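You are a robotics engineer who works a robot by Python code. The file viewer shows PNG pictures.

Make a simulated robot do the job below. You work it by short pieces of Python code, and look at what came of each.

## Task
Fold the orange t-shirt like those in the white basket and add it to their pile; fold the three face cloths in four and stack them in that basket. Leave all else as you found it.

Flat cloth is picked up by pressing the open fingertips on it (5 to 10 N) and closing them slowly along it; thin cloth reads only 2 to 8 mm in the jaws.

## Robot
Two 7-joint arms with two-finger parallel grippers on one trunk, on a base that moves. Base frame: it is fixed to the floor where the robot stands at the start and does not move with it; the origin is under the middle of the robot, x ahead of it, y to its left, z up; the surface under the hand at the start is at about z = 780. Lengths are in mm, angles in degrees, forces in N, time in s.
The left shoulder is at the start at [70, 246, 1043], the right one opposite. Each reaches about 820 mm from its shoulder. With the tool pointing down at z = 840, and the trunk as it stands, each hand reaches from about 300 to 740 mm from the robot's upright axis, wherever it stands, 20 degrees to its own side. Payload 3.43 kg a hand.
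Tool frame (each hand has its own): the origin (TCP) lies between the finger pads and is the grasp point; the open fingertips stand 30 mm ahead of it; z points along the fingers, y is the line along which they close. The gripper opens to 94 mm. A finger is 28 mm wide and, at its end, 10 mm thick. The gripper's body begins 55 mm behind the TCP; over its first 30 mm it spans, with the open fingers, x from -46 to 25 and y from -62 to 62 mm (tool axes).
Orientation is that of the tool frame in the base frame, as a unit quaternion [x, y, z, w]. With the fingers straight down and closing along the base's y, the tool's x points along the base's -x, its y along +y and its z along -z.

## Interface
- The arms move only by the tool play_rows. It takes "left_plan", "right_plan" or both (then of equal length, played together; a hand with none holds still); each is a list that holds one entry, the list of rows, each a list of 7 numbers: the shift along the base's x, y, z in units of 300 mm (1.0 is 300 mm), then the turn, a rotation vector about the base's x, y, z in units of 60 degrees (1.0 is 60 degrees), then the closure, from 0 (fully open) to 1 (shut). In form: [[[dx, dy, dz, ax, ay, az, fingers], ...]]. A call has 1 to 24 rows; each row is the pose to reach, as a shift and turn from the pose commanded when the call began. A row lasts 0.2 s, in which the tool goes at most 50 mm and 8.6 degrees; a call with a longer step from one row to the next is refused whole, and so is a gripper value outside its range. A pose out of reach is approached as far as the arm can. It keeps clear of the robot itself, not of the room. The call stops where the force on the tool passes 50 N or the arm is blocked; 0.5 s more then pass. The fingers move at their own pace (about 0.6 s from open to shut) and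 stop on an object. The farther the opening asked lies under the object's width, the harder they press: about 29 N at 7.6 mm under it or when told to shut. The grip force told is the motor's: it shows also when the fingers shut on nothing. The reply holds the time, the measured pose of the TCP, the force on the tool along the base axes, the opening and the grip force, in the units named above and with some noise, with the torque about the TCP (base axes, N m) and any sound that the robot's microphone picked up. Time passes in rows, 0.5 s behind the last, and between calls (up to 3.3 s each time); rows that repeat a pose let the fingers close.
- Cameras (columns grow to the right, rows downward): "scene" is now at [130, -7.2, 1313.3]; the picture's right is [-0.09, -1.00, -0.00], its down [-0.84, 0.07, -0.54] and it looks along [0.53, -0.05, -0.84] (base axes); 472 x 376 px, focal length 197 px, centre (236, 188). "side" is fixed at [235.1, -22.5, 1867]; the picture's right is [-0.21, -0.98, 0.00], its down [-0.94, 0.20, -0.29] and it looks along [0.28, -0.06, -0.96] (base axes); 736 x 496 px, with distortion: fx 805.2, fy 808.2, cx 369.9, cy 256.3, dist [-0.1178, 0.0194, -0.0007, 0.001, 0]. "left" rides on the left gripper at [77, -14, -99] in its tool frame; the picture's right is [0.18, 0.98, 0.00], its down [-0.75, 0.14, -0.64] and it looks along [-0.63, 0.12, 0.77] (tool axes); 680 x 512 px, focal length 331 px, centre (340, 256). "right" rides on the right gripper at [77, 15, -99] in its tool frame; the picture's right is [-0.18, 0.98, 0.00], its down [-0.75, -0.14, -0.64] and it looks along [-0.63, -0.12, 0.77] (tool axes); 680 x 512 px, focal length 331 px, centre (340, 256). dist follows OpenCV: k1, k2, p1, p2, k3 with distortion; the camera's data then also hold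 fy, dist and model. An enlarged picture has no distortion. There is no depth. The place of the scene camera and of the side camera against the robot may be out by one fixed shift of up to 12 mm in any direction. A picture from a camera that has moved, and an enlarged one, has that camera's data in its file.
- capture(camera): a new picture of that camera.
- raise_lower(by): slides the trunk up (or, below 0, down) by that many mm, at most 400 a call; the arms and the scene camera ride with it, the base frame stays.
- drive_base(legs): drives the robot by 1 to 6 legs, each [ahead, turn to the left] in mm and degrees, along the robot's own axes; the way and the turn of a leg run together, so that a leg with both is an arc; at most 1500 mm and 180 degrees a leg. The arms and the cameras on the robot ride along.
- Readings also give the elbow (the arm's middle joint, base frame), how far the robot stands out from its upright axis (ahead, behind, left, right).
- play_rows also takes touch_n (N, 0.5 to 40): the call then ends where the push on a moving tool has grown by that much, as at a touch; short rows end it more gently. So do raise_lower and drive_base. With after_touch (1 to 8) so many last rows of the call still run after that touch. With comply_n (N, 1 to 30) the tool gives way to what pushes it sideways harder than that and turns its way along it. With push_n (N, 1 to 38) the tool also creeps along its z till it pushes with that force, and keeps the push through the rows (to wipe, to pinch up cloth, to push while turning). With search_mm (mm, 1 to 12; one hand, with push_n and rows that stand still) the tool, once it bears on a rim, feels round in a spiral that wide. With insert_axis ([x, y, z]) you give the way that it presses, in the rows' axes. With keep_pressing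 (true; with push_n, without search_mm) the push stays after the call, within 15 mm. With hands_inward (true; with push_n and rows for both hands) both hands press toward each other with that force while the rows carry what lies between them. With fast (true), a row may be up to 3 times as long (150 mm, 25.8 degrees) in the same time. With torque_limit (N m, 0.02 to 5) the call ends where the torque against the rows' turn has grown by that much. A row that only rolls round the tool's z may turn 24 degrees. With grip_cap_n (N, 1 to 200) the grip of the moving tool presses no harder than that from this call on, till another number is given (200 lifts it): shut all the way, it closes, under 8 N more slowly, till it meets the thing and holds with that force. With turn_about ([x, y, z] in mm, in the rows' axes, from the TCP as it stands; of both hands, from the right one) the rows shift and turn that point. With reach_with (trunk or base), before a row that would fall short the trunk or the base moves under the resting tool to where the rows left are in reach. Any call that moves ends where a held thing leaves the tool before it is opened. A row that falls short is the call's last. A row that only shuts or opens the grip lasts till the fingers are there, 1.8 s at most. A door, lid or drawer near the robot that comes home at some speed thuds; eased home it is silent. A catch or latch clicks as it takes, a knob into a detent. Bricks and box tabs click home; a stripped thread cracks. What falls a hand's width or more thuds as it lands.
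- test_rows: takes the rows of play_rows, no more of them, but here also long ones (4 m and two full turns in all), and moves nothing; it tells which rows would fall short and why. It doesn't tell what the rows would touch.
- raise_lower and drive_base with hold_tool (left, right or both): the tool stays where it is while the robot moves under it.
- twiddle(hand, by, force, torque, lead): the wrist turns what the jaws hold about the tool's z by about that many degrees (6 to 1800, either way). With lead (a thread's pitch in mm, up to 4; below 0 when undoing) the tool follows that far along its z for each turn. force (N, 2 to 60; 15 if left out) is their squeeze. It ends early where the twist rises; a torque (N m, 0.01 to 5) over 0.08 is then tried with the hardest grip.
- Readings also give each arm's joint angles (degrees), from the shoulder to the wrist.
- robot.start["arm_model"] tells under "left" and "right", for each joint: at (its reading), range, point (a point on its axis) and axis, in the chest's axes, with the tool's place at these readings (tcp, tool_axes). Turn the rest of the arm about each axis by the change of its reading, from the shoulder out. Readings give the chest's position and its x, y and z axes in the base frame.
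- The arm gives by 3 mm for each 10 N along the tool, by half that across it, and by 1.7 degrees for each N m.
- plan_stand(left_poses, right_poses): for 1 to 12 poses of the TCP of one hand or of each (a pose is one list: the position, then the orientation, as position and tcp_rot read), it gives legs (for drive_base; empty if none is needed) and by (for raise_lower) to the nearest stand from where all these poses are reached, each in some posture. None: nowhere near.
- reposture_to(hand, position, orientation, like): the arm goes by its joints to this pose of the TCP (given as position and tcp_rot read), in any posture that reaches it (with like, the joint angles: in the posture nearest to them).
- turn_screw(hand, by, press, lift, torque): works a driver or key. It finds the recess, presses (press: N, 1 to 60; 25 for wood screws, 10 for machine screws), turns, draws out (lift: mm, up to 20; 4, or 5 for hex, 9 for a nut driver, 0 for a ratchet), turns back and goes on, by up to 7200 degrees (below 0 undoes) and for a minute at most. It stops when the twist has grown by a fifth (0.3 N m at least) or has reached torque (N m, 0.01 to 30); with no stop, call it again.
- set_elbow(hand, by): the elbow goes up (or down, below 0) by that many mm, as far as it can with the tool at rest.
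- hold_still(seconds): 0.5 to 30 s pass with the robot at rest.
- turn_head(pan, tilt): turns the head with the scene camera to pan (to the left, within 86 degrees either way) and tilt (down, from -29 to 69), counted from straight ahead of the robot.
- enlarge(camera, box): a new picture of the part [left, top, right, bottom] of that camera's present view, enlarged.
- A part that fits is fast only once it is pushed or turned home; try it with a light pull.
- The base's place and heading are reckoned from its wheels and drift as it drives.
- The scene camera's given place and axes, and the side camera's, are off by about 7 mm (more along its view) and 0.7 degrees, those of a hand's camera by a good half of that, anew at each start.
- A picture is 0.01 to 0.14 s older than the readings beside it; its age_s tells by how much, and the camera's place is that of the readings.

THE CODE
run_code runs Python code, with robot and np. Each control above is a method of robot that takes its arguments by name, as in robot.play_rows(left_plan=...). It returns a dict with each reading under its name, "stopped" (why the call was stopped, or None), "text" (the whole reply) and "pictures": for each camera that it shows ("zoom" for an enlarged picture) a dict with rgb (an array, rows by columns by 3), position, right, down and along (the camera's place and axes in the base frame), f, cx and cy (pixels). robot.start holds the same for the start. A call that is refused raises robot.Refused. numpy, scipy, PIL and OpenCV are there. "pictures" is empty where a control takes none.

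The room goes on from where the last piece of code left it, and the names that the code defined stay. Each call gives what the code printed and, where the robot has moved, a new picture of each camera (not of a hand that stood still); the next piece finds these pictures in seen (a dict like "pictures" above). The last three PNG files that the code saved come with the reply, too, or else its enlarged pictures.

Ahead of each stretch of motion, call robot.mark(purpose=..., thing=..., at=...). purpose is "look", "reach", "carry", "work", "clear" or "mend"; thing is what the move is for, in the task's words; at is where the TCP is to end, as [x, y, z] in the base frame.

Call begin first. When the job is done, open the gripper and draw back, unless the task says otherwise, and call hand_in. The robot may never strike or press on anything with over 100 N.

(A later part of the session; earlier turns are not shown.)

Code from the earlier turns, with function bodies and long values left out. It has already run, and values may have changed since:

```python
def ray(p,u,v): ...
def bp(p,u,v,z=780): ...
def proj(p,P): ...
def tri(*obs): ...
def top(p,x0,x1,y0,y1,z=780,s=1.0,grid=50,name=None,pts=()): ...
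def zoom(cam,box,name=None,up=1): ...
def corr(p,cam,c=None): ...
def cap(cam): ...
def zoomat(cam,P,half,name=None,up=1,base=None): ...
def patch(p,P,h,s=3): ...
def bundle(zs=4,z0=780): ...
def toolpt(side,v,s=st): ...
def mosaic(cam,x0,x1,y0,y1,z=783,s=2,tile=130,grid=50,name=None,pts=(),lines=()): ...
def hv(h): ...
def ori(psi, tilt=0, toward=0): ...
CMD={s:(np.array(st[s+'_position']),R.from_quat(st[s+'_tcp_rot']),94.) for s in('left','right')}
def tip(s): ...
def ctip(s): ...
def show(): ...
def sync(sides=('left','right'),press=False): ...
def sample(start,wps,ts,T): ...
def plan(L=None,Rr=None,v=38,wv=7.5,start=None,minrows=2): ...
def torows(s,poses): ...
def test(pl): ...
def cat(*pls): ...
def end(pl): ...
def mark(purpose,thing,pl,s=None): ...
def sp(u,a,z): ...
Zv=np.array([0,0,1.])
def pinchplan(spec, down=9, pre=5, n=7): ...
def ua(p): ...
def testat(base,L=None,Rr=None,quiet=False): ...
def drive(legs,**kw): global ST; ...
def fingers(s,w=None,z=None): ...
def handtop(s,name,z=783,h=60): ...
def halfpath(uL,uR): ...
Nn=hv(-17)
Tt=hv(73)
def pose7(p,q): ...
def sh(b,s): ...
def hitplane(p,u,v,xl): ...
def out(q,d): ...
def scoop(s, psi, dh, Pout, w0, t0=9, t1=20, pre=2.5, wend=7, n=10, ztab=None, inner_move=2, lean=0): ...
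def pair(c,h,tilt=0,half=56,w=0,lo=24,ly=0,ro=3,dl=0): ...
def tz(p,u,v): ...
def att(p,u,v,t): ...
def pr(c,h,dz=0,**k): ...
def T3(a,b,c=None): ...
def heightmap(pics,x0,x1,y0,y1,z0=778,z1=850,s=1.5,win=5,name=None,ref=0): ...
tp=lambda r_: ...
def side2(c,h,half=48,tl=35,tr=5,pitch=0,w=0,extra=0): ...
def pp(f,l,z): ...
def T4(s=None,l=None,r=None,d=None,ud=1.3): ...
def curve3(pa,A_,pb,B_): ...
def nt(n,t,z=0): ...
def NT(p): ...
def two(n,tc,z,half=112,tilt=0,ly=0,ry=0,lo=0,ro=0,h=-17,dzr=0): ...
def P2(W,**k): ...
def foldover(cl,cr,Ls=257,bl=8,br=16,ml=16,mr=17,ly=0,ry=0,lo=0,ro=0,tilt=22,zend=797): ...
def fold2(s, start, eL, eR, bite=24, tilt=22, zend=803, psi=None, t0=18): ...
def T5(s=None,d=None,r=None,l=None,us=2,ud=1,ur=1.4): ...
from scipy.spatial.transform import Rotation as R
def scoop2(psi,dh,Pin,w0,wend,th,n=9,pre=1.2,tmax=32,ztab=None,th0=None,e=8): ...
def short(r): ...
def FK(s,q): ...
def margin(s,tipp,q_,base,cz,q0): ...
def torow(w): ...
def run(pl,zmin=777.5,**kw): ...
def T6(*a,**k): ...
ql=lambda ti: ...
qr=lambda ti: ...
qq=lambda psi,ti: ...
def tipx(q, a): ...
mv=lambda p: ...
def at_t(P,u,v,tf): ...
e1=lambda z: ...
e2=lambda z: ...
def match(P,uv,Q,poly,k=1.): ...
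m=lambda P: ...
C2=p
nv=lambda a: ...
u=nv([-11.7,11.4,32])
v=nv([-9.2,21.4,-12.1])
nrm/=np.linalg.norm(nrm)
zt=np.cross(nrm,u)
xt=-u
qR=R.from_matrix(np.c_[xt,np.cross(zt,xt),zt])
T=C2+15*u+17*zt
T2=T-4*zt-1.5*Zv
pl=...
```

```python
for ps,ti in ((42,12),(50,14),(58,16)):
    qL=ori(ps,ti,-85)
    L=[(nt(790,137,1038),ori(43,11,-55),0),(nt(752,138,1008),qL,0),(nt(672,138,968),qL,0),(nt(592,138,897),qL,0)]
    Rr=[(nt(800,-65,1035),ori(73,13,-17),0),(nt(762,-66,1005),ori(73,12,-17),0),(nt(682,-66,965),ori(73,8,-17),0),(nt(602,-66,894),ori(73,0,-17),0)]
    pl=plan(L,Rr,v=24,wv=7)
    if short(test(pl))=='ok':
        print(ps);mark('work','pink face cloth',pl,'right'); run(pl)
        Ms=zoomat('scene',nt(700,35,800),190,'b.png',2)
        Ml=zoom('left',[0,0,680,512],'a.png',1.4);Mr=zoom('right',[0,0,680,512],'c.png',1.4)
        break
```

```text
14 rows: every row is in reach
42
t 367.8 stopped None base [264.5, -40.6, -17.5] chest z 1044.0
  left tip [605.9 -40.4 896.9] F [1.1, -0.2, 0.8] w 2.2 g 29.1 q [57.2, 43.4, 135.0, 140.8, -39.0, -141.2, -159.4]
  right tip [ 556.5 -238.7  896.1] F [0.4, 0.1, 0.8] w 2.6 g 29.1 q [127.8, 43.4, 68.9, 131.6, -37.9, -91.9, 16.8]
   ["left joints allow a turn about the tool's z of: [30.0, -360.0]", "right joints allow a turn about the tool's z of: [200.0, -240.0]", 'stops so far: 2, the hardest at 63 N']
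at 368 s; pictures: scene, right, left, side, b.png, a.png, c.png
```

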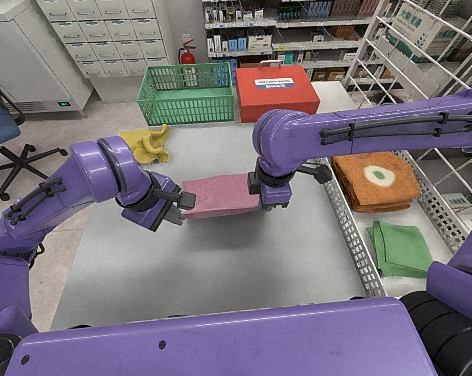

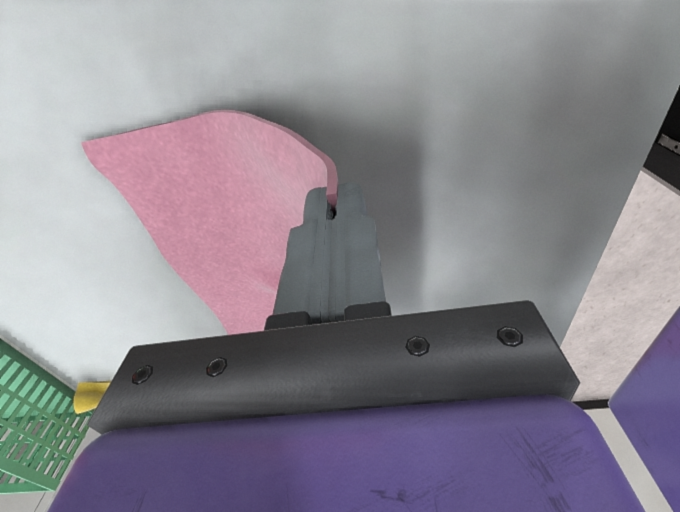

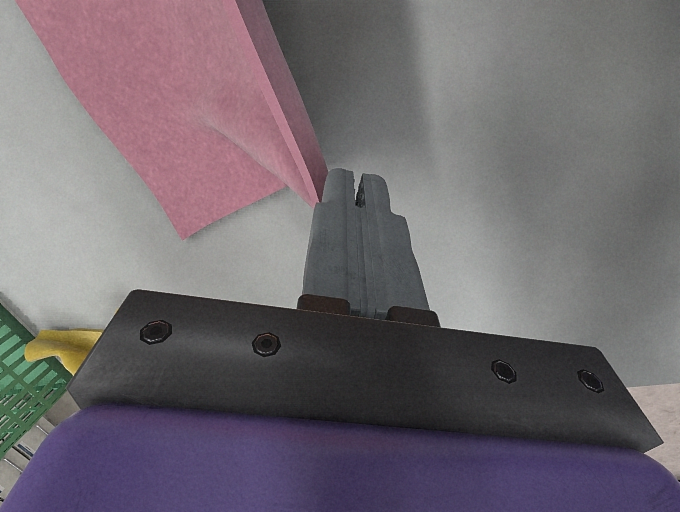

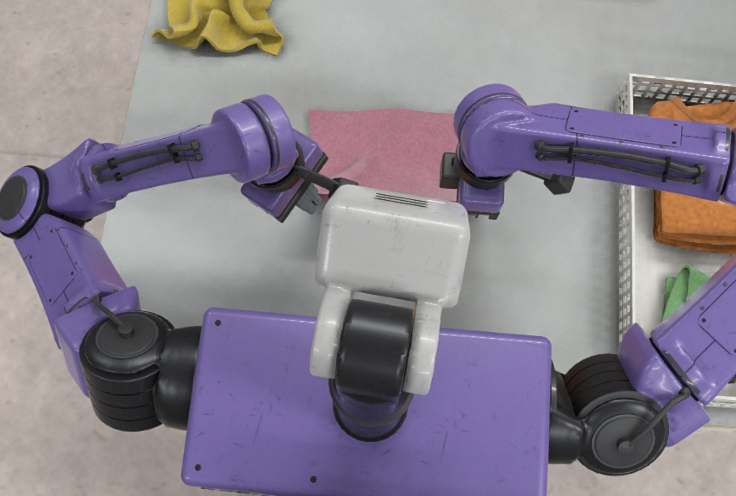

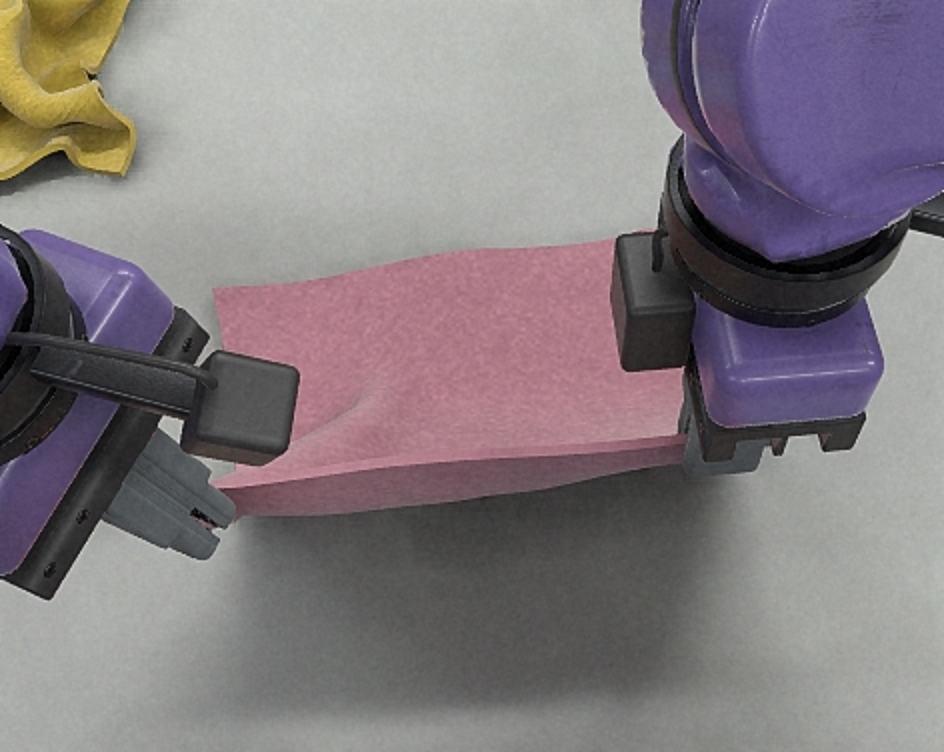

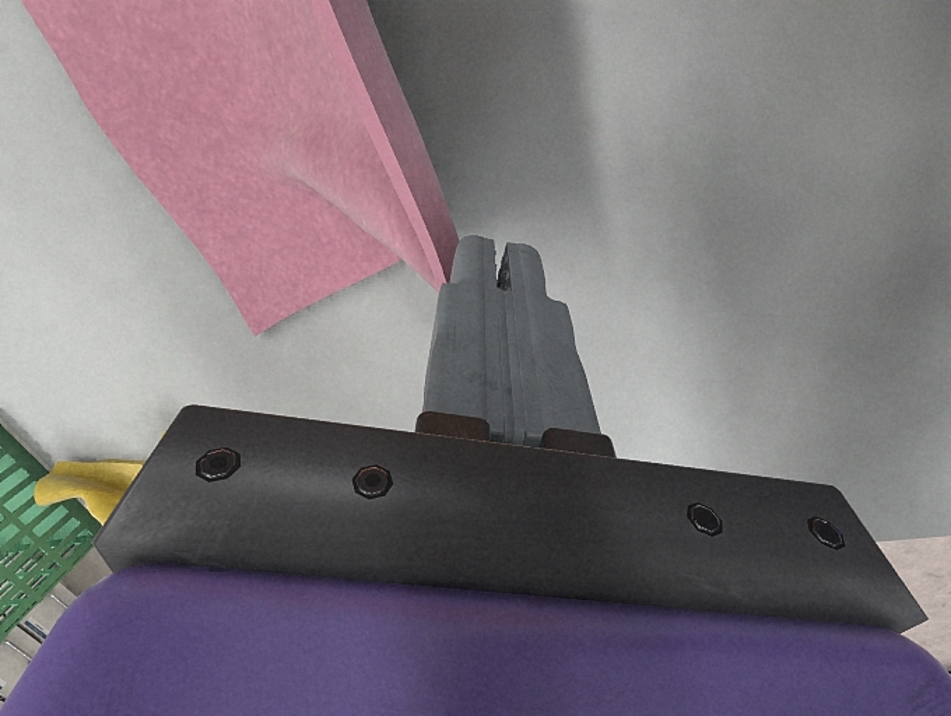

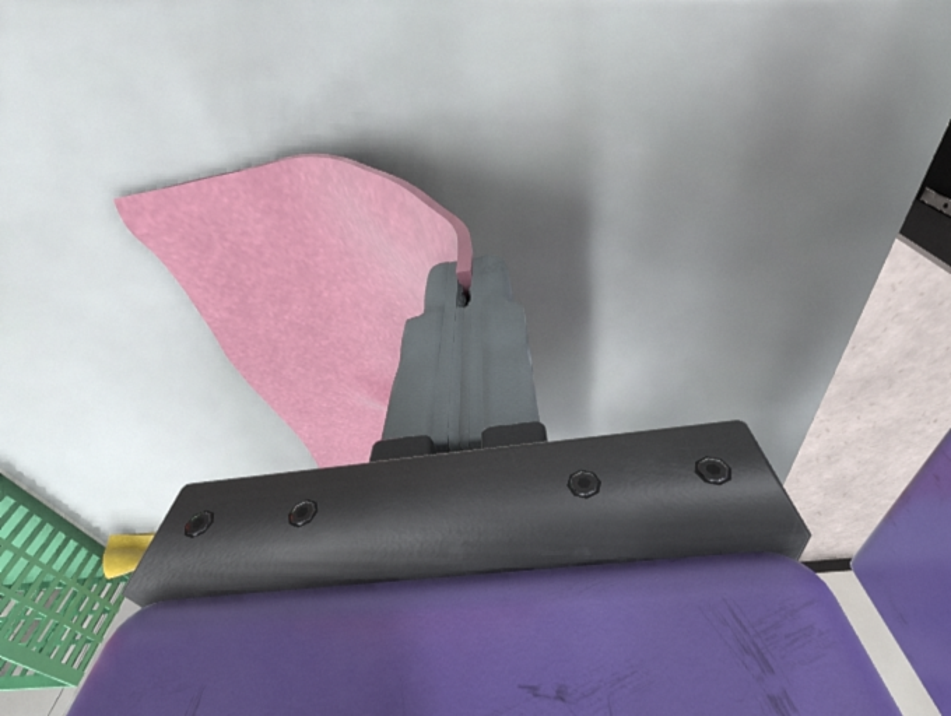

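```python
cl=bp(Ml,256/1.4,335/1.4,785); cr=bp(Mr,114/1.4,200/1.4,786);a,b=NT(cl),NT(cr);print(a,b,np.linalg.norm(cl-cr),NT(bp(Ms,212/2,288/2,785)))
eR=np.array([b[0]-11,b[1]+15,798]); eL=np.array([a[0]-15,eR[1]+206,800])
done=False
for ps,ti,tw in ((45,16,-130),(52,16,-125),(60,16,-115),(70,16,-110)):
    L=[(nt(640,(138+eL[1])/2,893),ori((42+ps)/2,13,-92),0),(nt((640+eL[0])/2+8,eL[1],853),ori(ps,14,(tw-92)/2),0),(nt(*eL),ori(ps,ti,tw),0)]
    Rr=[(nt(656,(-66+eR[1])/2,892),ori(74,4,164),0),(nt((656+eR[0])/2+8,eR[1],853),ori(75,14,165),0),(nt(*eR),ori(76,22,166),0)]
    pl=plan(L,Rr,v=20,wv=6)
    if short(test(pl))=='ok':
        print(ps);mark('work','pink face cloth',pl,'right'); run(pl)
        Ms=zoomat('scene',nt(710,40,790),170,'b.png',2)
        Md=zoomat('side',nt(710,40,800),130,'a.png',1.3);Mr=zoom('right',[180,0,680,376],'c.png',1.4)
        break
```

```text
[775.1 166.6 785. ] [790.1 -85.8 786. ] 252.84864427351948 [779.  171.4 785. ]
14 rows: left hand would fall short: row 12, 13, 14 (row 12: joint 3, 7 at its end (1 is at the shoulder); short by 19.0 mm and 1.0 degrees; another posture of the arm reaches the last pose; with reach_with the robot looks for a place from which the rows are in reach)
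14 rows: left hand would fall short: row 12, 13, 14 (row 12: joint 3, 7 at its end (1 is at the shoulder); short by 6.0 mm and 0.0 degrees; another posture of the arm reaches the last pose; with reach_with the robot looks for a place from which the rows are in reach)
14 rows: left hand would fall short: row 14 (row 14: joint 3, 7 at its end (1 is at the shoulder); short by 8.0 mm and 1.0 degrees; another posture of the arm reaches the last pose; with reach_with the robot looks for a place from which the rows are in reach)
14 rows: every row is in reach
70
t 371.1 stopped None base [264.5, -40.6, -17.5] chest z 1044.0
  left tip [766.  -92.8 800.2] F [-0.3, -1.5, 0.4] w 2.2 g 29.4 q [45.6, 29.4, 139.5, 103.0, -65.9, -132.1, -172.7]
  right tip [ 724.2 -294.3  799.8] F [0.1, 2.4, -0.9] w 2.6 g 28.8 q [100.3, 18.9, 65.8, 68.5, -21.2, -111.1, -14.1]
   ["left joints allow a turn about the tool's z of: [0.0, -360.0]", "right joints allow a turn about the tool's z of: [230.0, -200.0]", 'stops so far: 2, the hardest at 63 N']
at 371 s; pictures: scene, right, left, side, b.png, a.png, c.png
```

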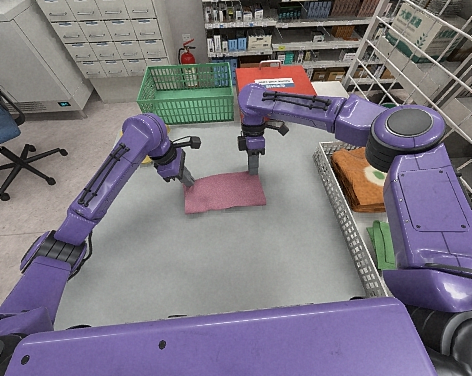

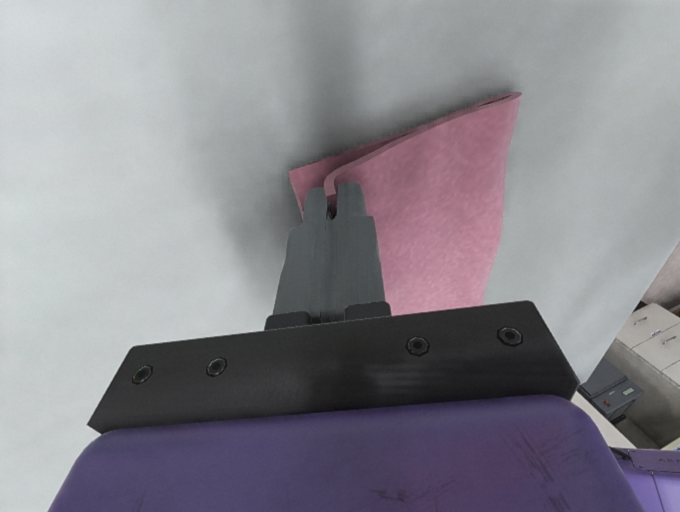

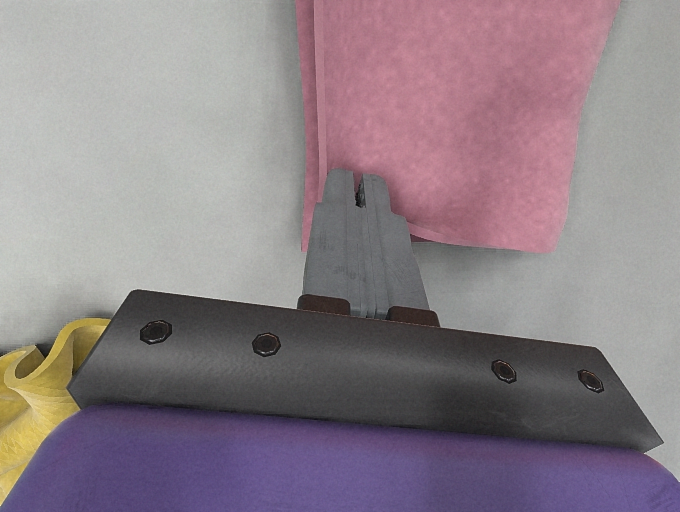

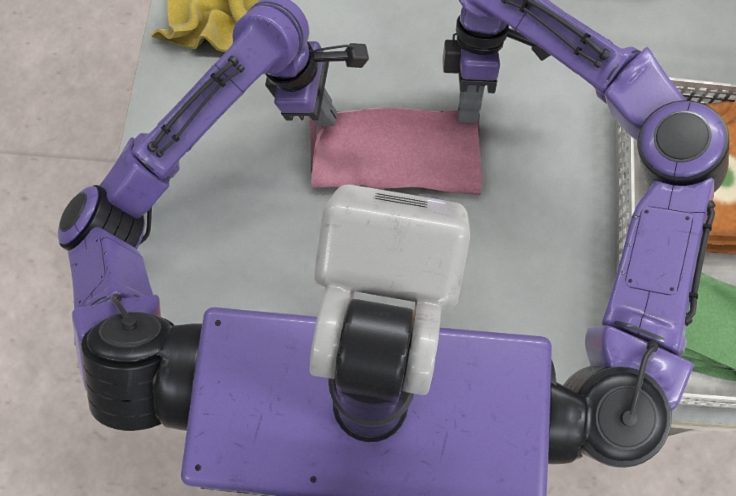

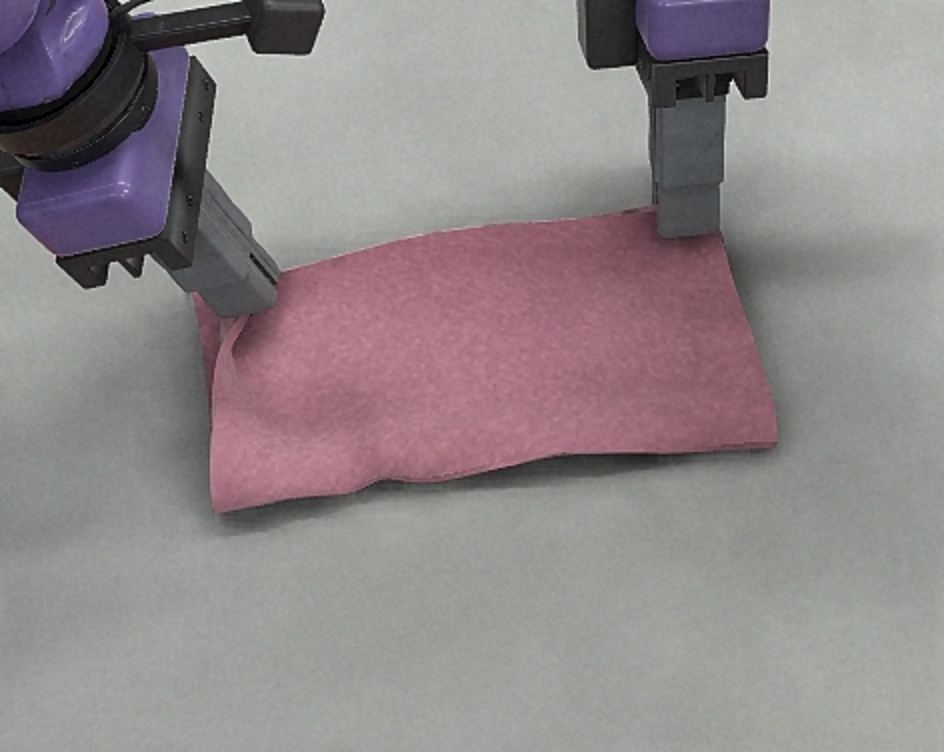

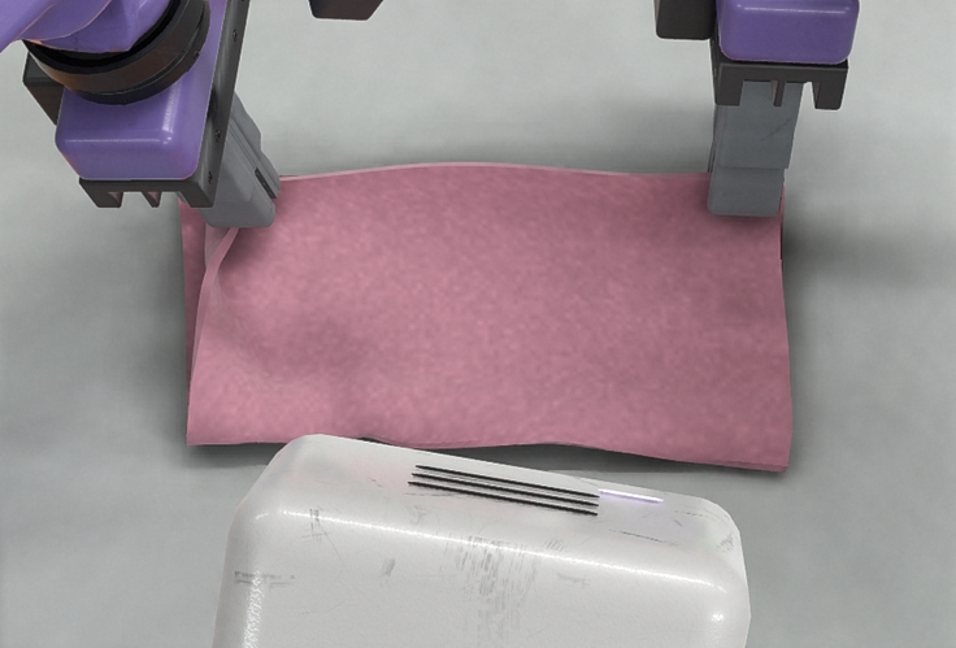

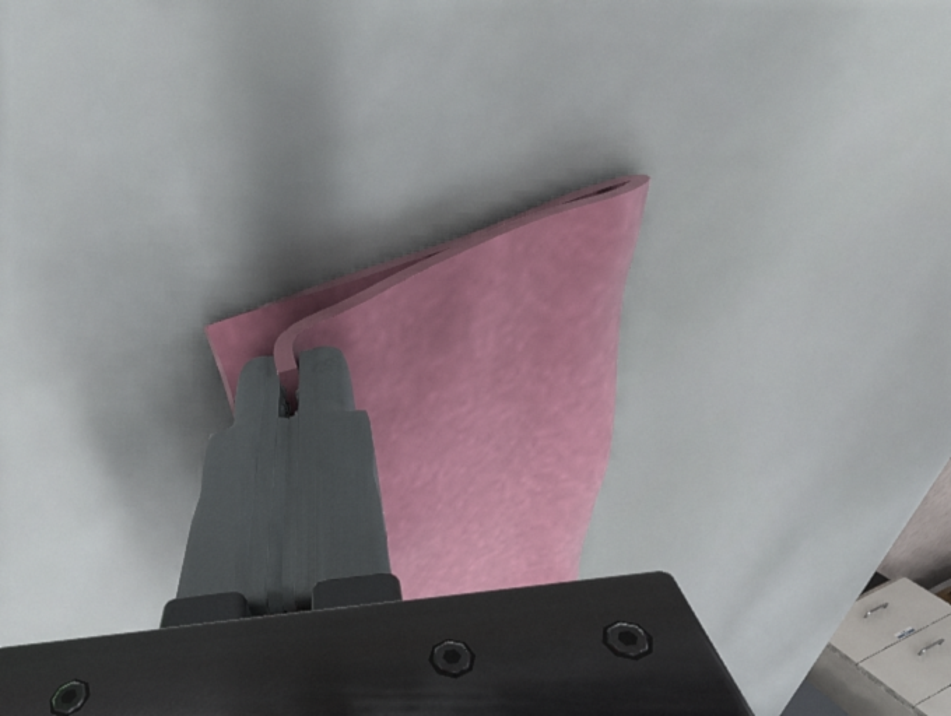

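```python
gl=ctip('left');gr=ctip('right');f=hv(-14);e=hv(38)
qr=lambda ti: ori(76,ti,166)
pa=plan([(gl+1*e+1*Zv,ori(71,16,-110),12),(gl+16*e+2*Zv,ori(76,15,-108),16),(gl+38*e+3*Zv,ori(88,13,-106),16)],[(gr+2*f,qr(21),3),(gr+14*f+3*Zv,qr(11),26),(gr+26*f+10*Zv,qr(5),30)],v=10,wv=6)
pb=plan([(nt(768,172,835),ori(118,10,-104),34),(nt(704,156,828),ori(166,8,-104),46)],[(gr+28*f+60*Zv-30*Tt,ori(62,0,0),40),(nt(735,-335,925),ori(-12,10,-102),64)],v=40,wv=8,start=end(pa))
pl=cat(pa,pb)
if short(test(pl))=='ok':
    mark('reach','pink face cloth',pl,'left'); run(pl)
    Ms=zoomat('scene',nt(710,40,790),170,'b.png',2)
    Ml=zoom('left',[150,0,560,310],'a.png',1.4);handtop('left','c.png',786,85)
```

```text
22 rows: every row is in reach
t 376.1 stopped None base [264.5, -40.6, -17.5] chest z 1043.3
  left tip [718.8 -56.1 827.9] F [1.4, -0.4, -0.1] w 46.2 g 0.1 q [69.5, 46.9, 112.5, 116.9, -57.5, -116.8, -70.8]
  right tip [ 605.2 -535.1  926.8] F [1.3, 0.0, 0.2] w 64.3 g 0.1 q [148.1, 61.1, 37.2, 107.1, -40.8, -107.5, 61.6]
   ["left joints allow a turn about the tool's z of: [120.0, -340.0]", "right joints allow a turn about the tool's z of: [190.0, -250.0]", 'stops so far: 2, the hardest at 63 N']
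at 376 s; pictures: scene, right, left, side, b.png, a.png, c.png
```

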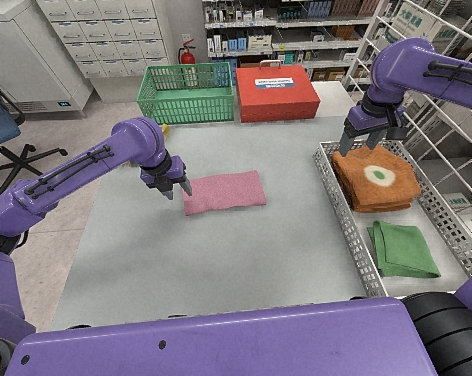

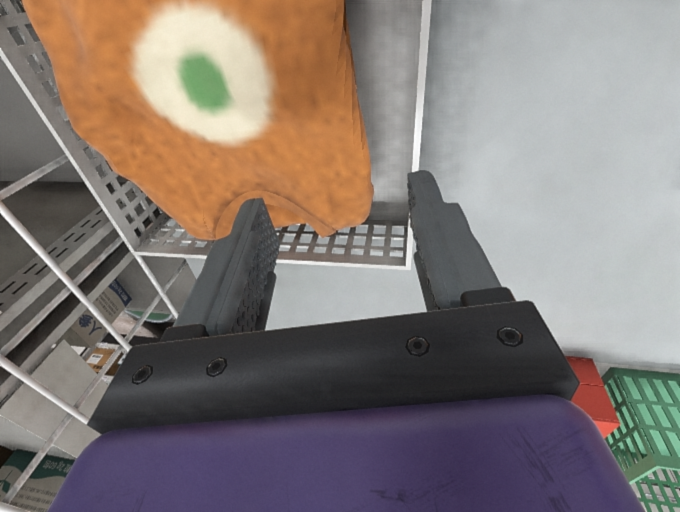

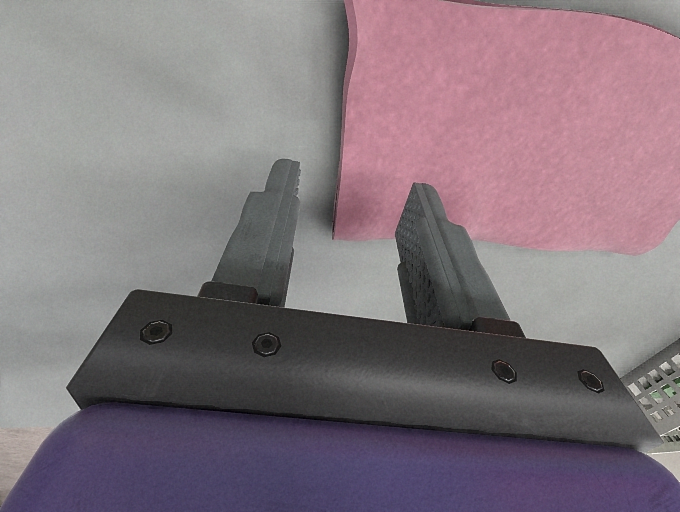

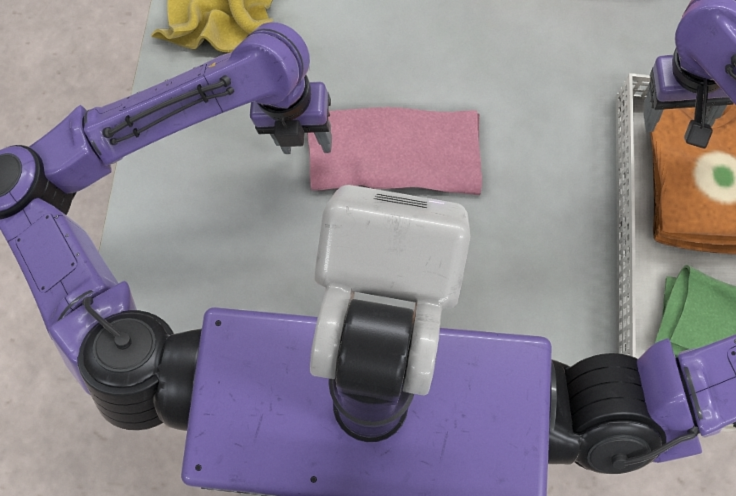

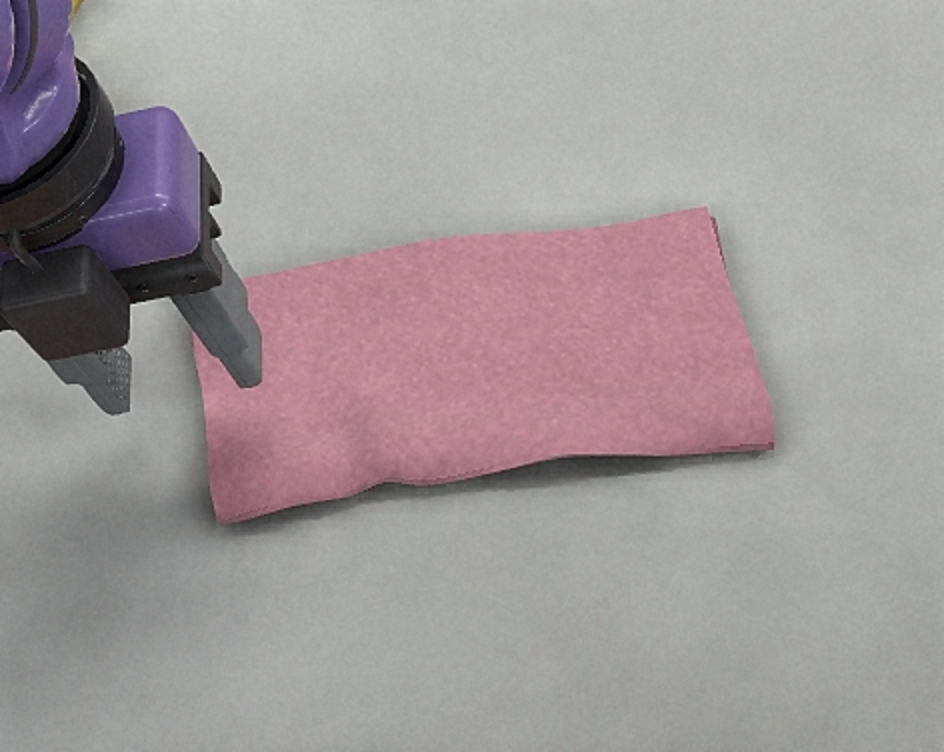

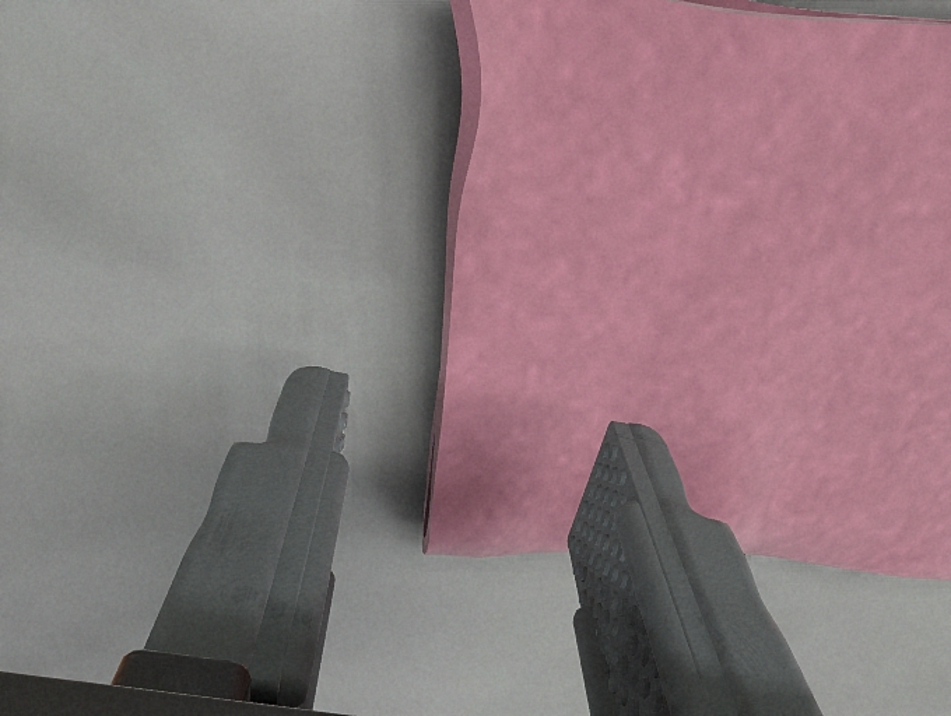

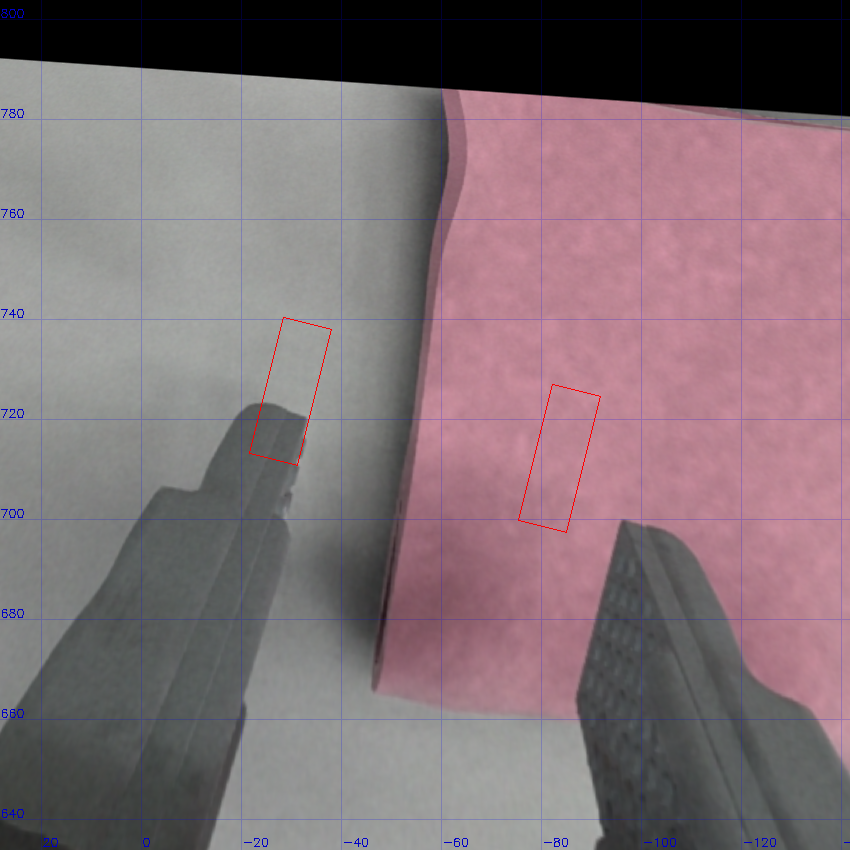

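```python
rn=bp(Ms,773/2,447/2,789);rf=bp(Ms,710/2,211/2,787);ln=bp(Ms,220/2,524/2,789);print(NT(rn),NT(rf),NT(ln),NT(np.array([666,-46.5,0])))
dL=hv(82)
Pin=np.array([713,-53,0.])-35*dL
sc=scoop2(172,82,Pin,43,12,6.5,n=8,pre=1.4,tmax=14)
pl=cat(plan([(sc[0][0]+12*Zv,sc[0][1],43),sc[0]],None,v=12),{'left':[torow(w) for w in sc[1:]]+[torow((sc[-1][0]+1*Zv,sc[-1][1],0.))]*2})
if short(test(pl))=='ok':
    mark('reach','pink face cloth',pl,'left'); run(pl)
    Ms=zoomat('scene',nt(700,100,800),120,'b.png',2)
    Ml=zoom('left',[150,0,560,310],'a.png',1.4)
```

```text
[660.7 -89.8 789. ] [794.4 -82.8 787. ] [648.2 151.8 789. ] [650.5 150.3   0. ]
16 rows: every row is in reach
t 379.7 stopped None base [264.5, -40.6, -17.5] chest z 1044.2
  left tip [709.1 -80.3 786.2] F [2.0, 3.4, 3.5] w 13.0 g 28.4 q [60.0, 46.0, 114.4, 118.2, -70.6, -106.2, -70.9]
  right tip [ 605.1 -534.6  927.1] F [1.3, 0.8, -0.2] w 64.3 g 0.1 q [148.0, 61.1, 37.2, 107.1, -41.0, -107.4, 61.6]
   ["left joints allow a turn about the tool's z of: [110.0, -250.0]", 'stops so far: 2, the hardest at 63 N']
at 380 s; pictures: scene, left, side, b.png, a.png
```

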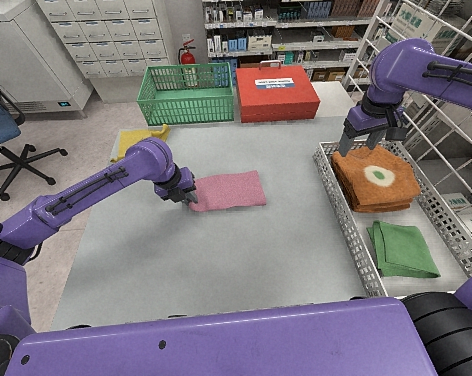

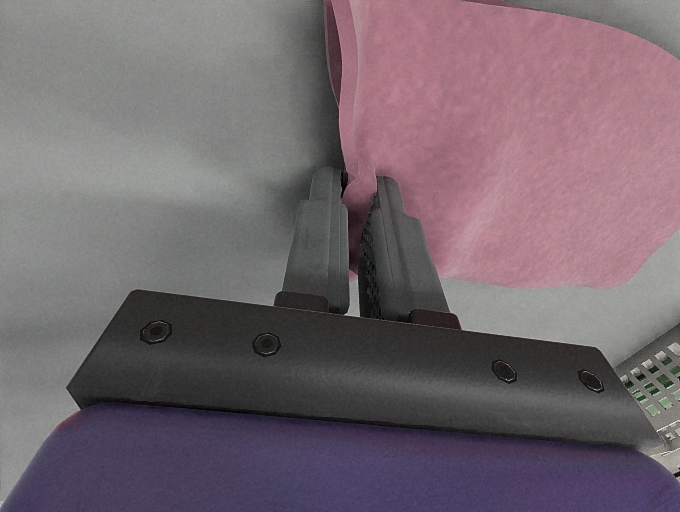

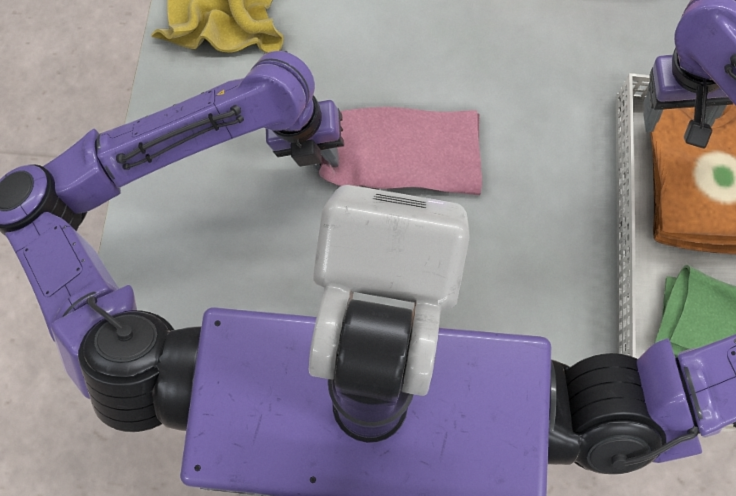

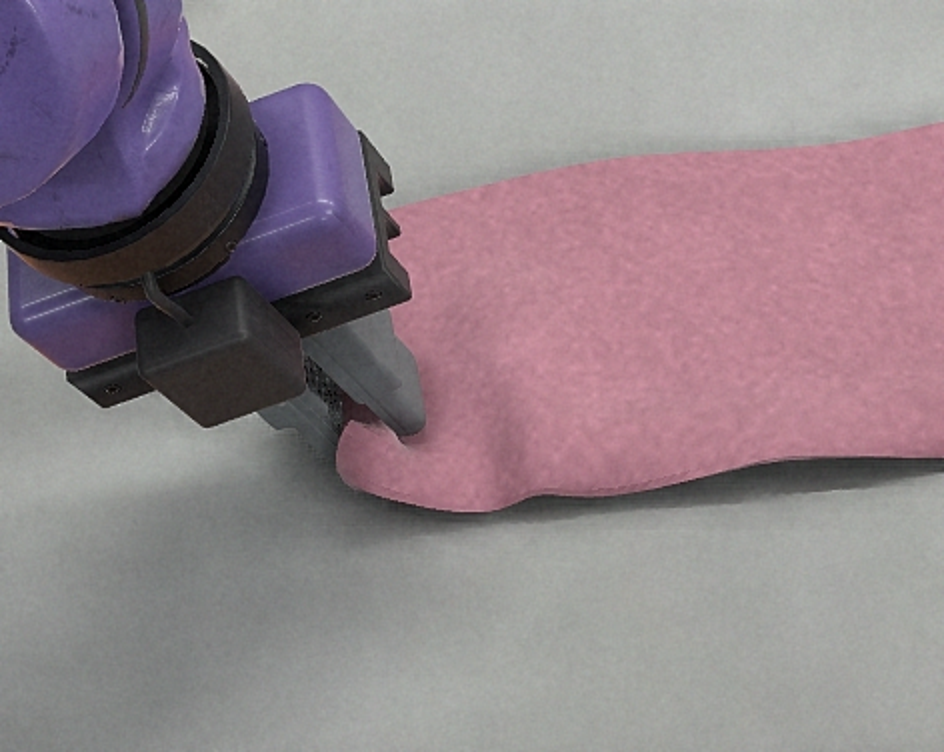

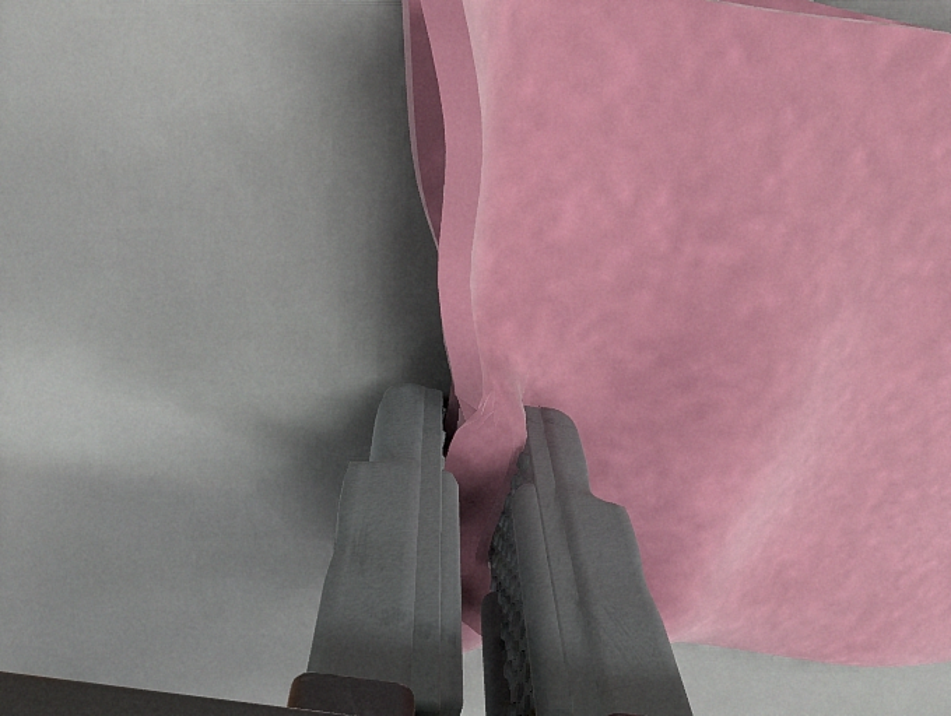

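```python
q3=lambda psi,ti: ori(psi,ti,psi-90)
for tend in (20,15,10,5):
    L=[(nt(703,100,826),q3(171,-4),0),(nt(705,60,858),q3(169,7),0),(nt(706,22,868),q3(168,14),0),(nt(707,-22,846),q3(167,(14+tend)/2),0),(nt(708,-67,808),q3(166,tend),0)]
    pl=plan(L,None,v=18,wv=5)
    if short(test(pl))=='ok':
        print(tend);mark('work','pink face cloth',pl,'left'); run(pl)
        Ms=zoomat('scene',nt(715,-20,800),130,'b.png',2)
        Ml=zoom('left',[50,0,550,376],'a.png',1.4)
        break
```

```text
17 rows: every row is in reach
20
t 383.7 stopped None base [264.5, -40.6, -17.5] chest z 1043.4
  left tip [ 657.3 -270.3  808.2] F [1.0, 0.3, 0.4] w 12.6 g 29.2 q [86.7, -15.5, 88.8, 60.8, -44.0, -138.0, -48.5]
  right tip [ 605.2 -535.3  926.6] F [1.0, 1.4, 0.1] w 64.3 g 0.1 q [147.5, 61.4, 38.0, 107.1, -41.0, -108.1, 62.0]
   ["left joints allow a turn about the tool's z of: [140.0, -140.0]", 'stops so far: 2, the hardest at 63 N']
at 384 s; pictures: scene, left, side, b.png, a.png
```

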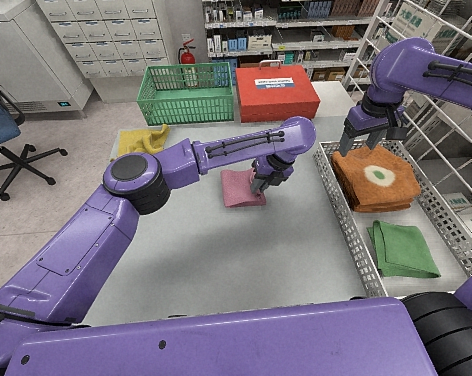

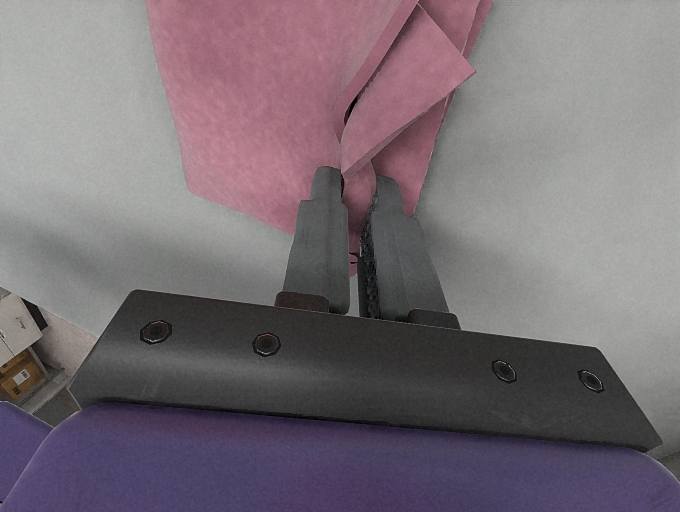

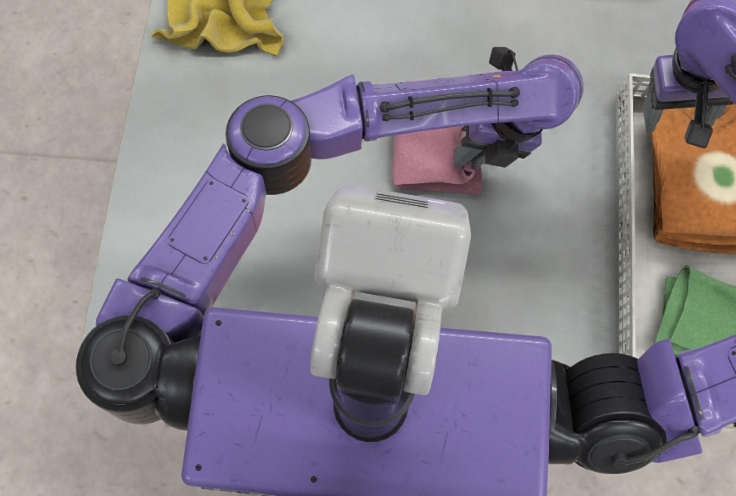

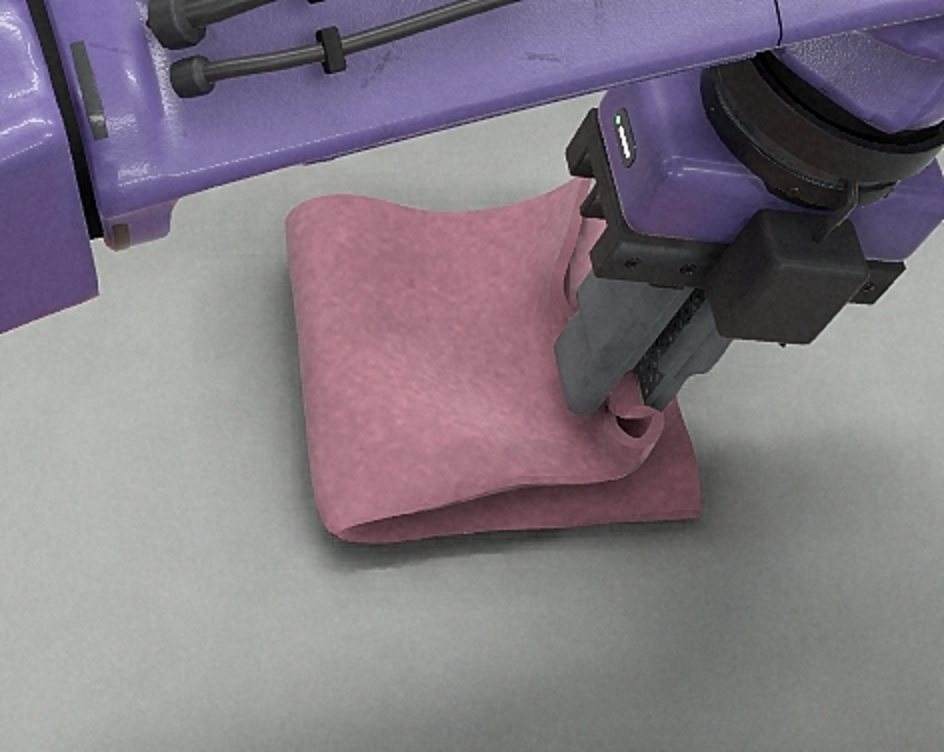

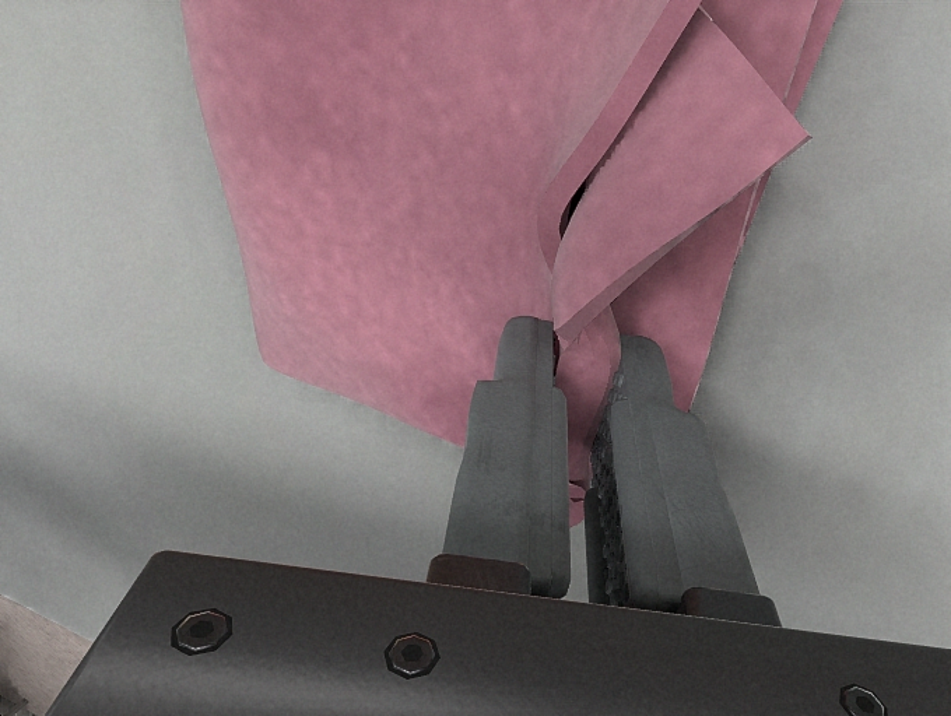

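```python
L=[(nt(707,-81,809),q3(166,11),40),(nt(700,-112,808),q3(166,1),58),(nt(694,-126,805),q3(166,-4),58),(nt(700,-124,845),q3(172,-6),52)]
pl=plan(L,None,v=12,wv=5)
if short(test(pl))=='ok':
    mark('clear','pink face cloth',pl,'left'); run(pl)
    Ms=zoomat('scene',nt(715,-20,800),130,'b.png',2)
    Ml=zoom('left',[0,0,500,376],'a.png',1.4)
```

```text
11 rows: every row is in reach
t 386.5 stopped None base [264.5, -40.6, -17.5] chest z 1043.9
  left tip [ 632.6 -322.3  844.7] F [0.0, 0.0, -0.1] w 53.8 g 0.1 q [81.9, -6.5, 101.7, 76.3, -62.5, -115.8, -51.2]
  right tip [ 605.2 -535.2  926.8] F [1.0, 1.3, 0.1] w 64.3 g 0.1 q [147.4, 61.5, 38.1, 107.1, -41.0, -108.0, 62.0]
   ["left joints allow a turn about the tool's z of: [130.0, -260.0]", 'stops so far: 2, the hardest at 63 N']
at 386 s; pictures: scene, left, side, b.png, a.png
```

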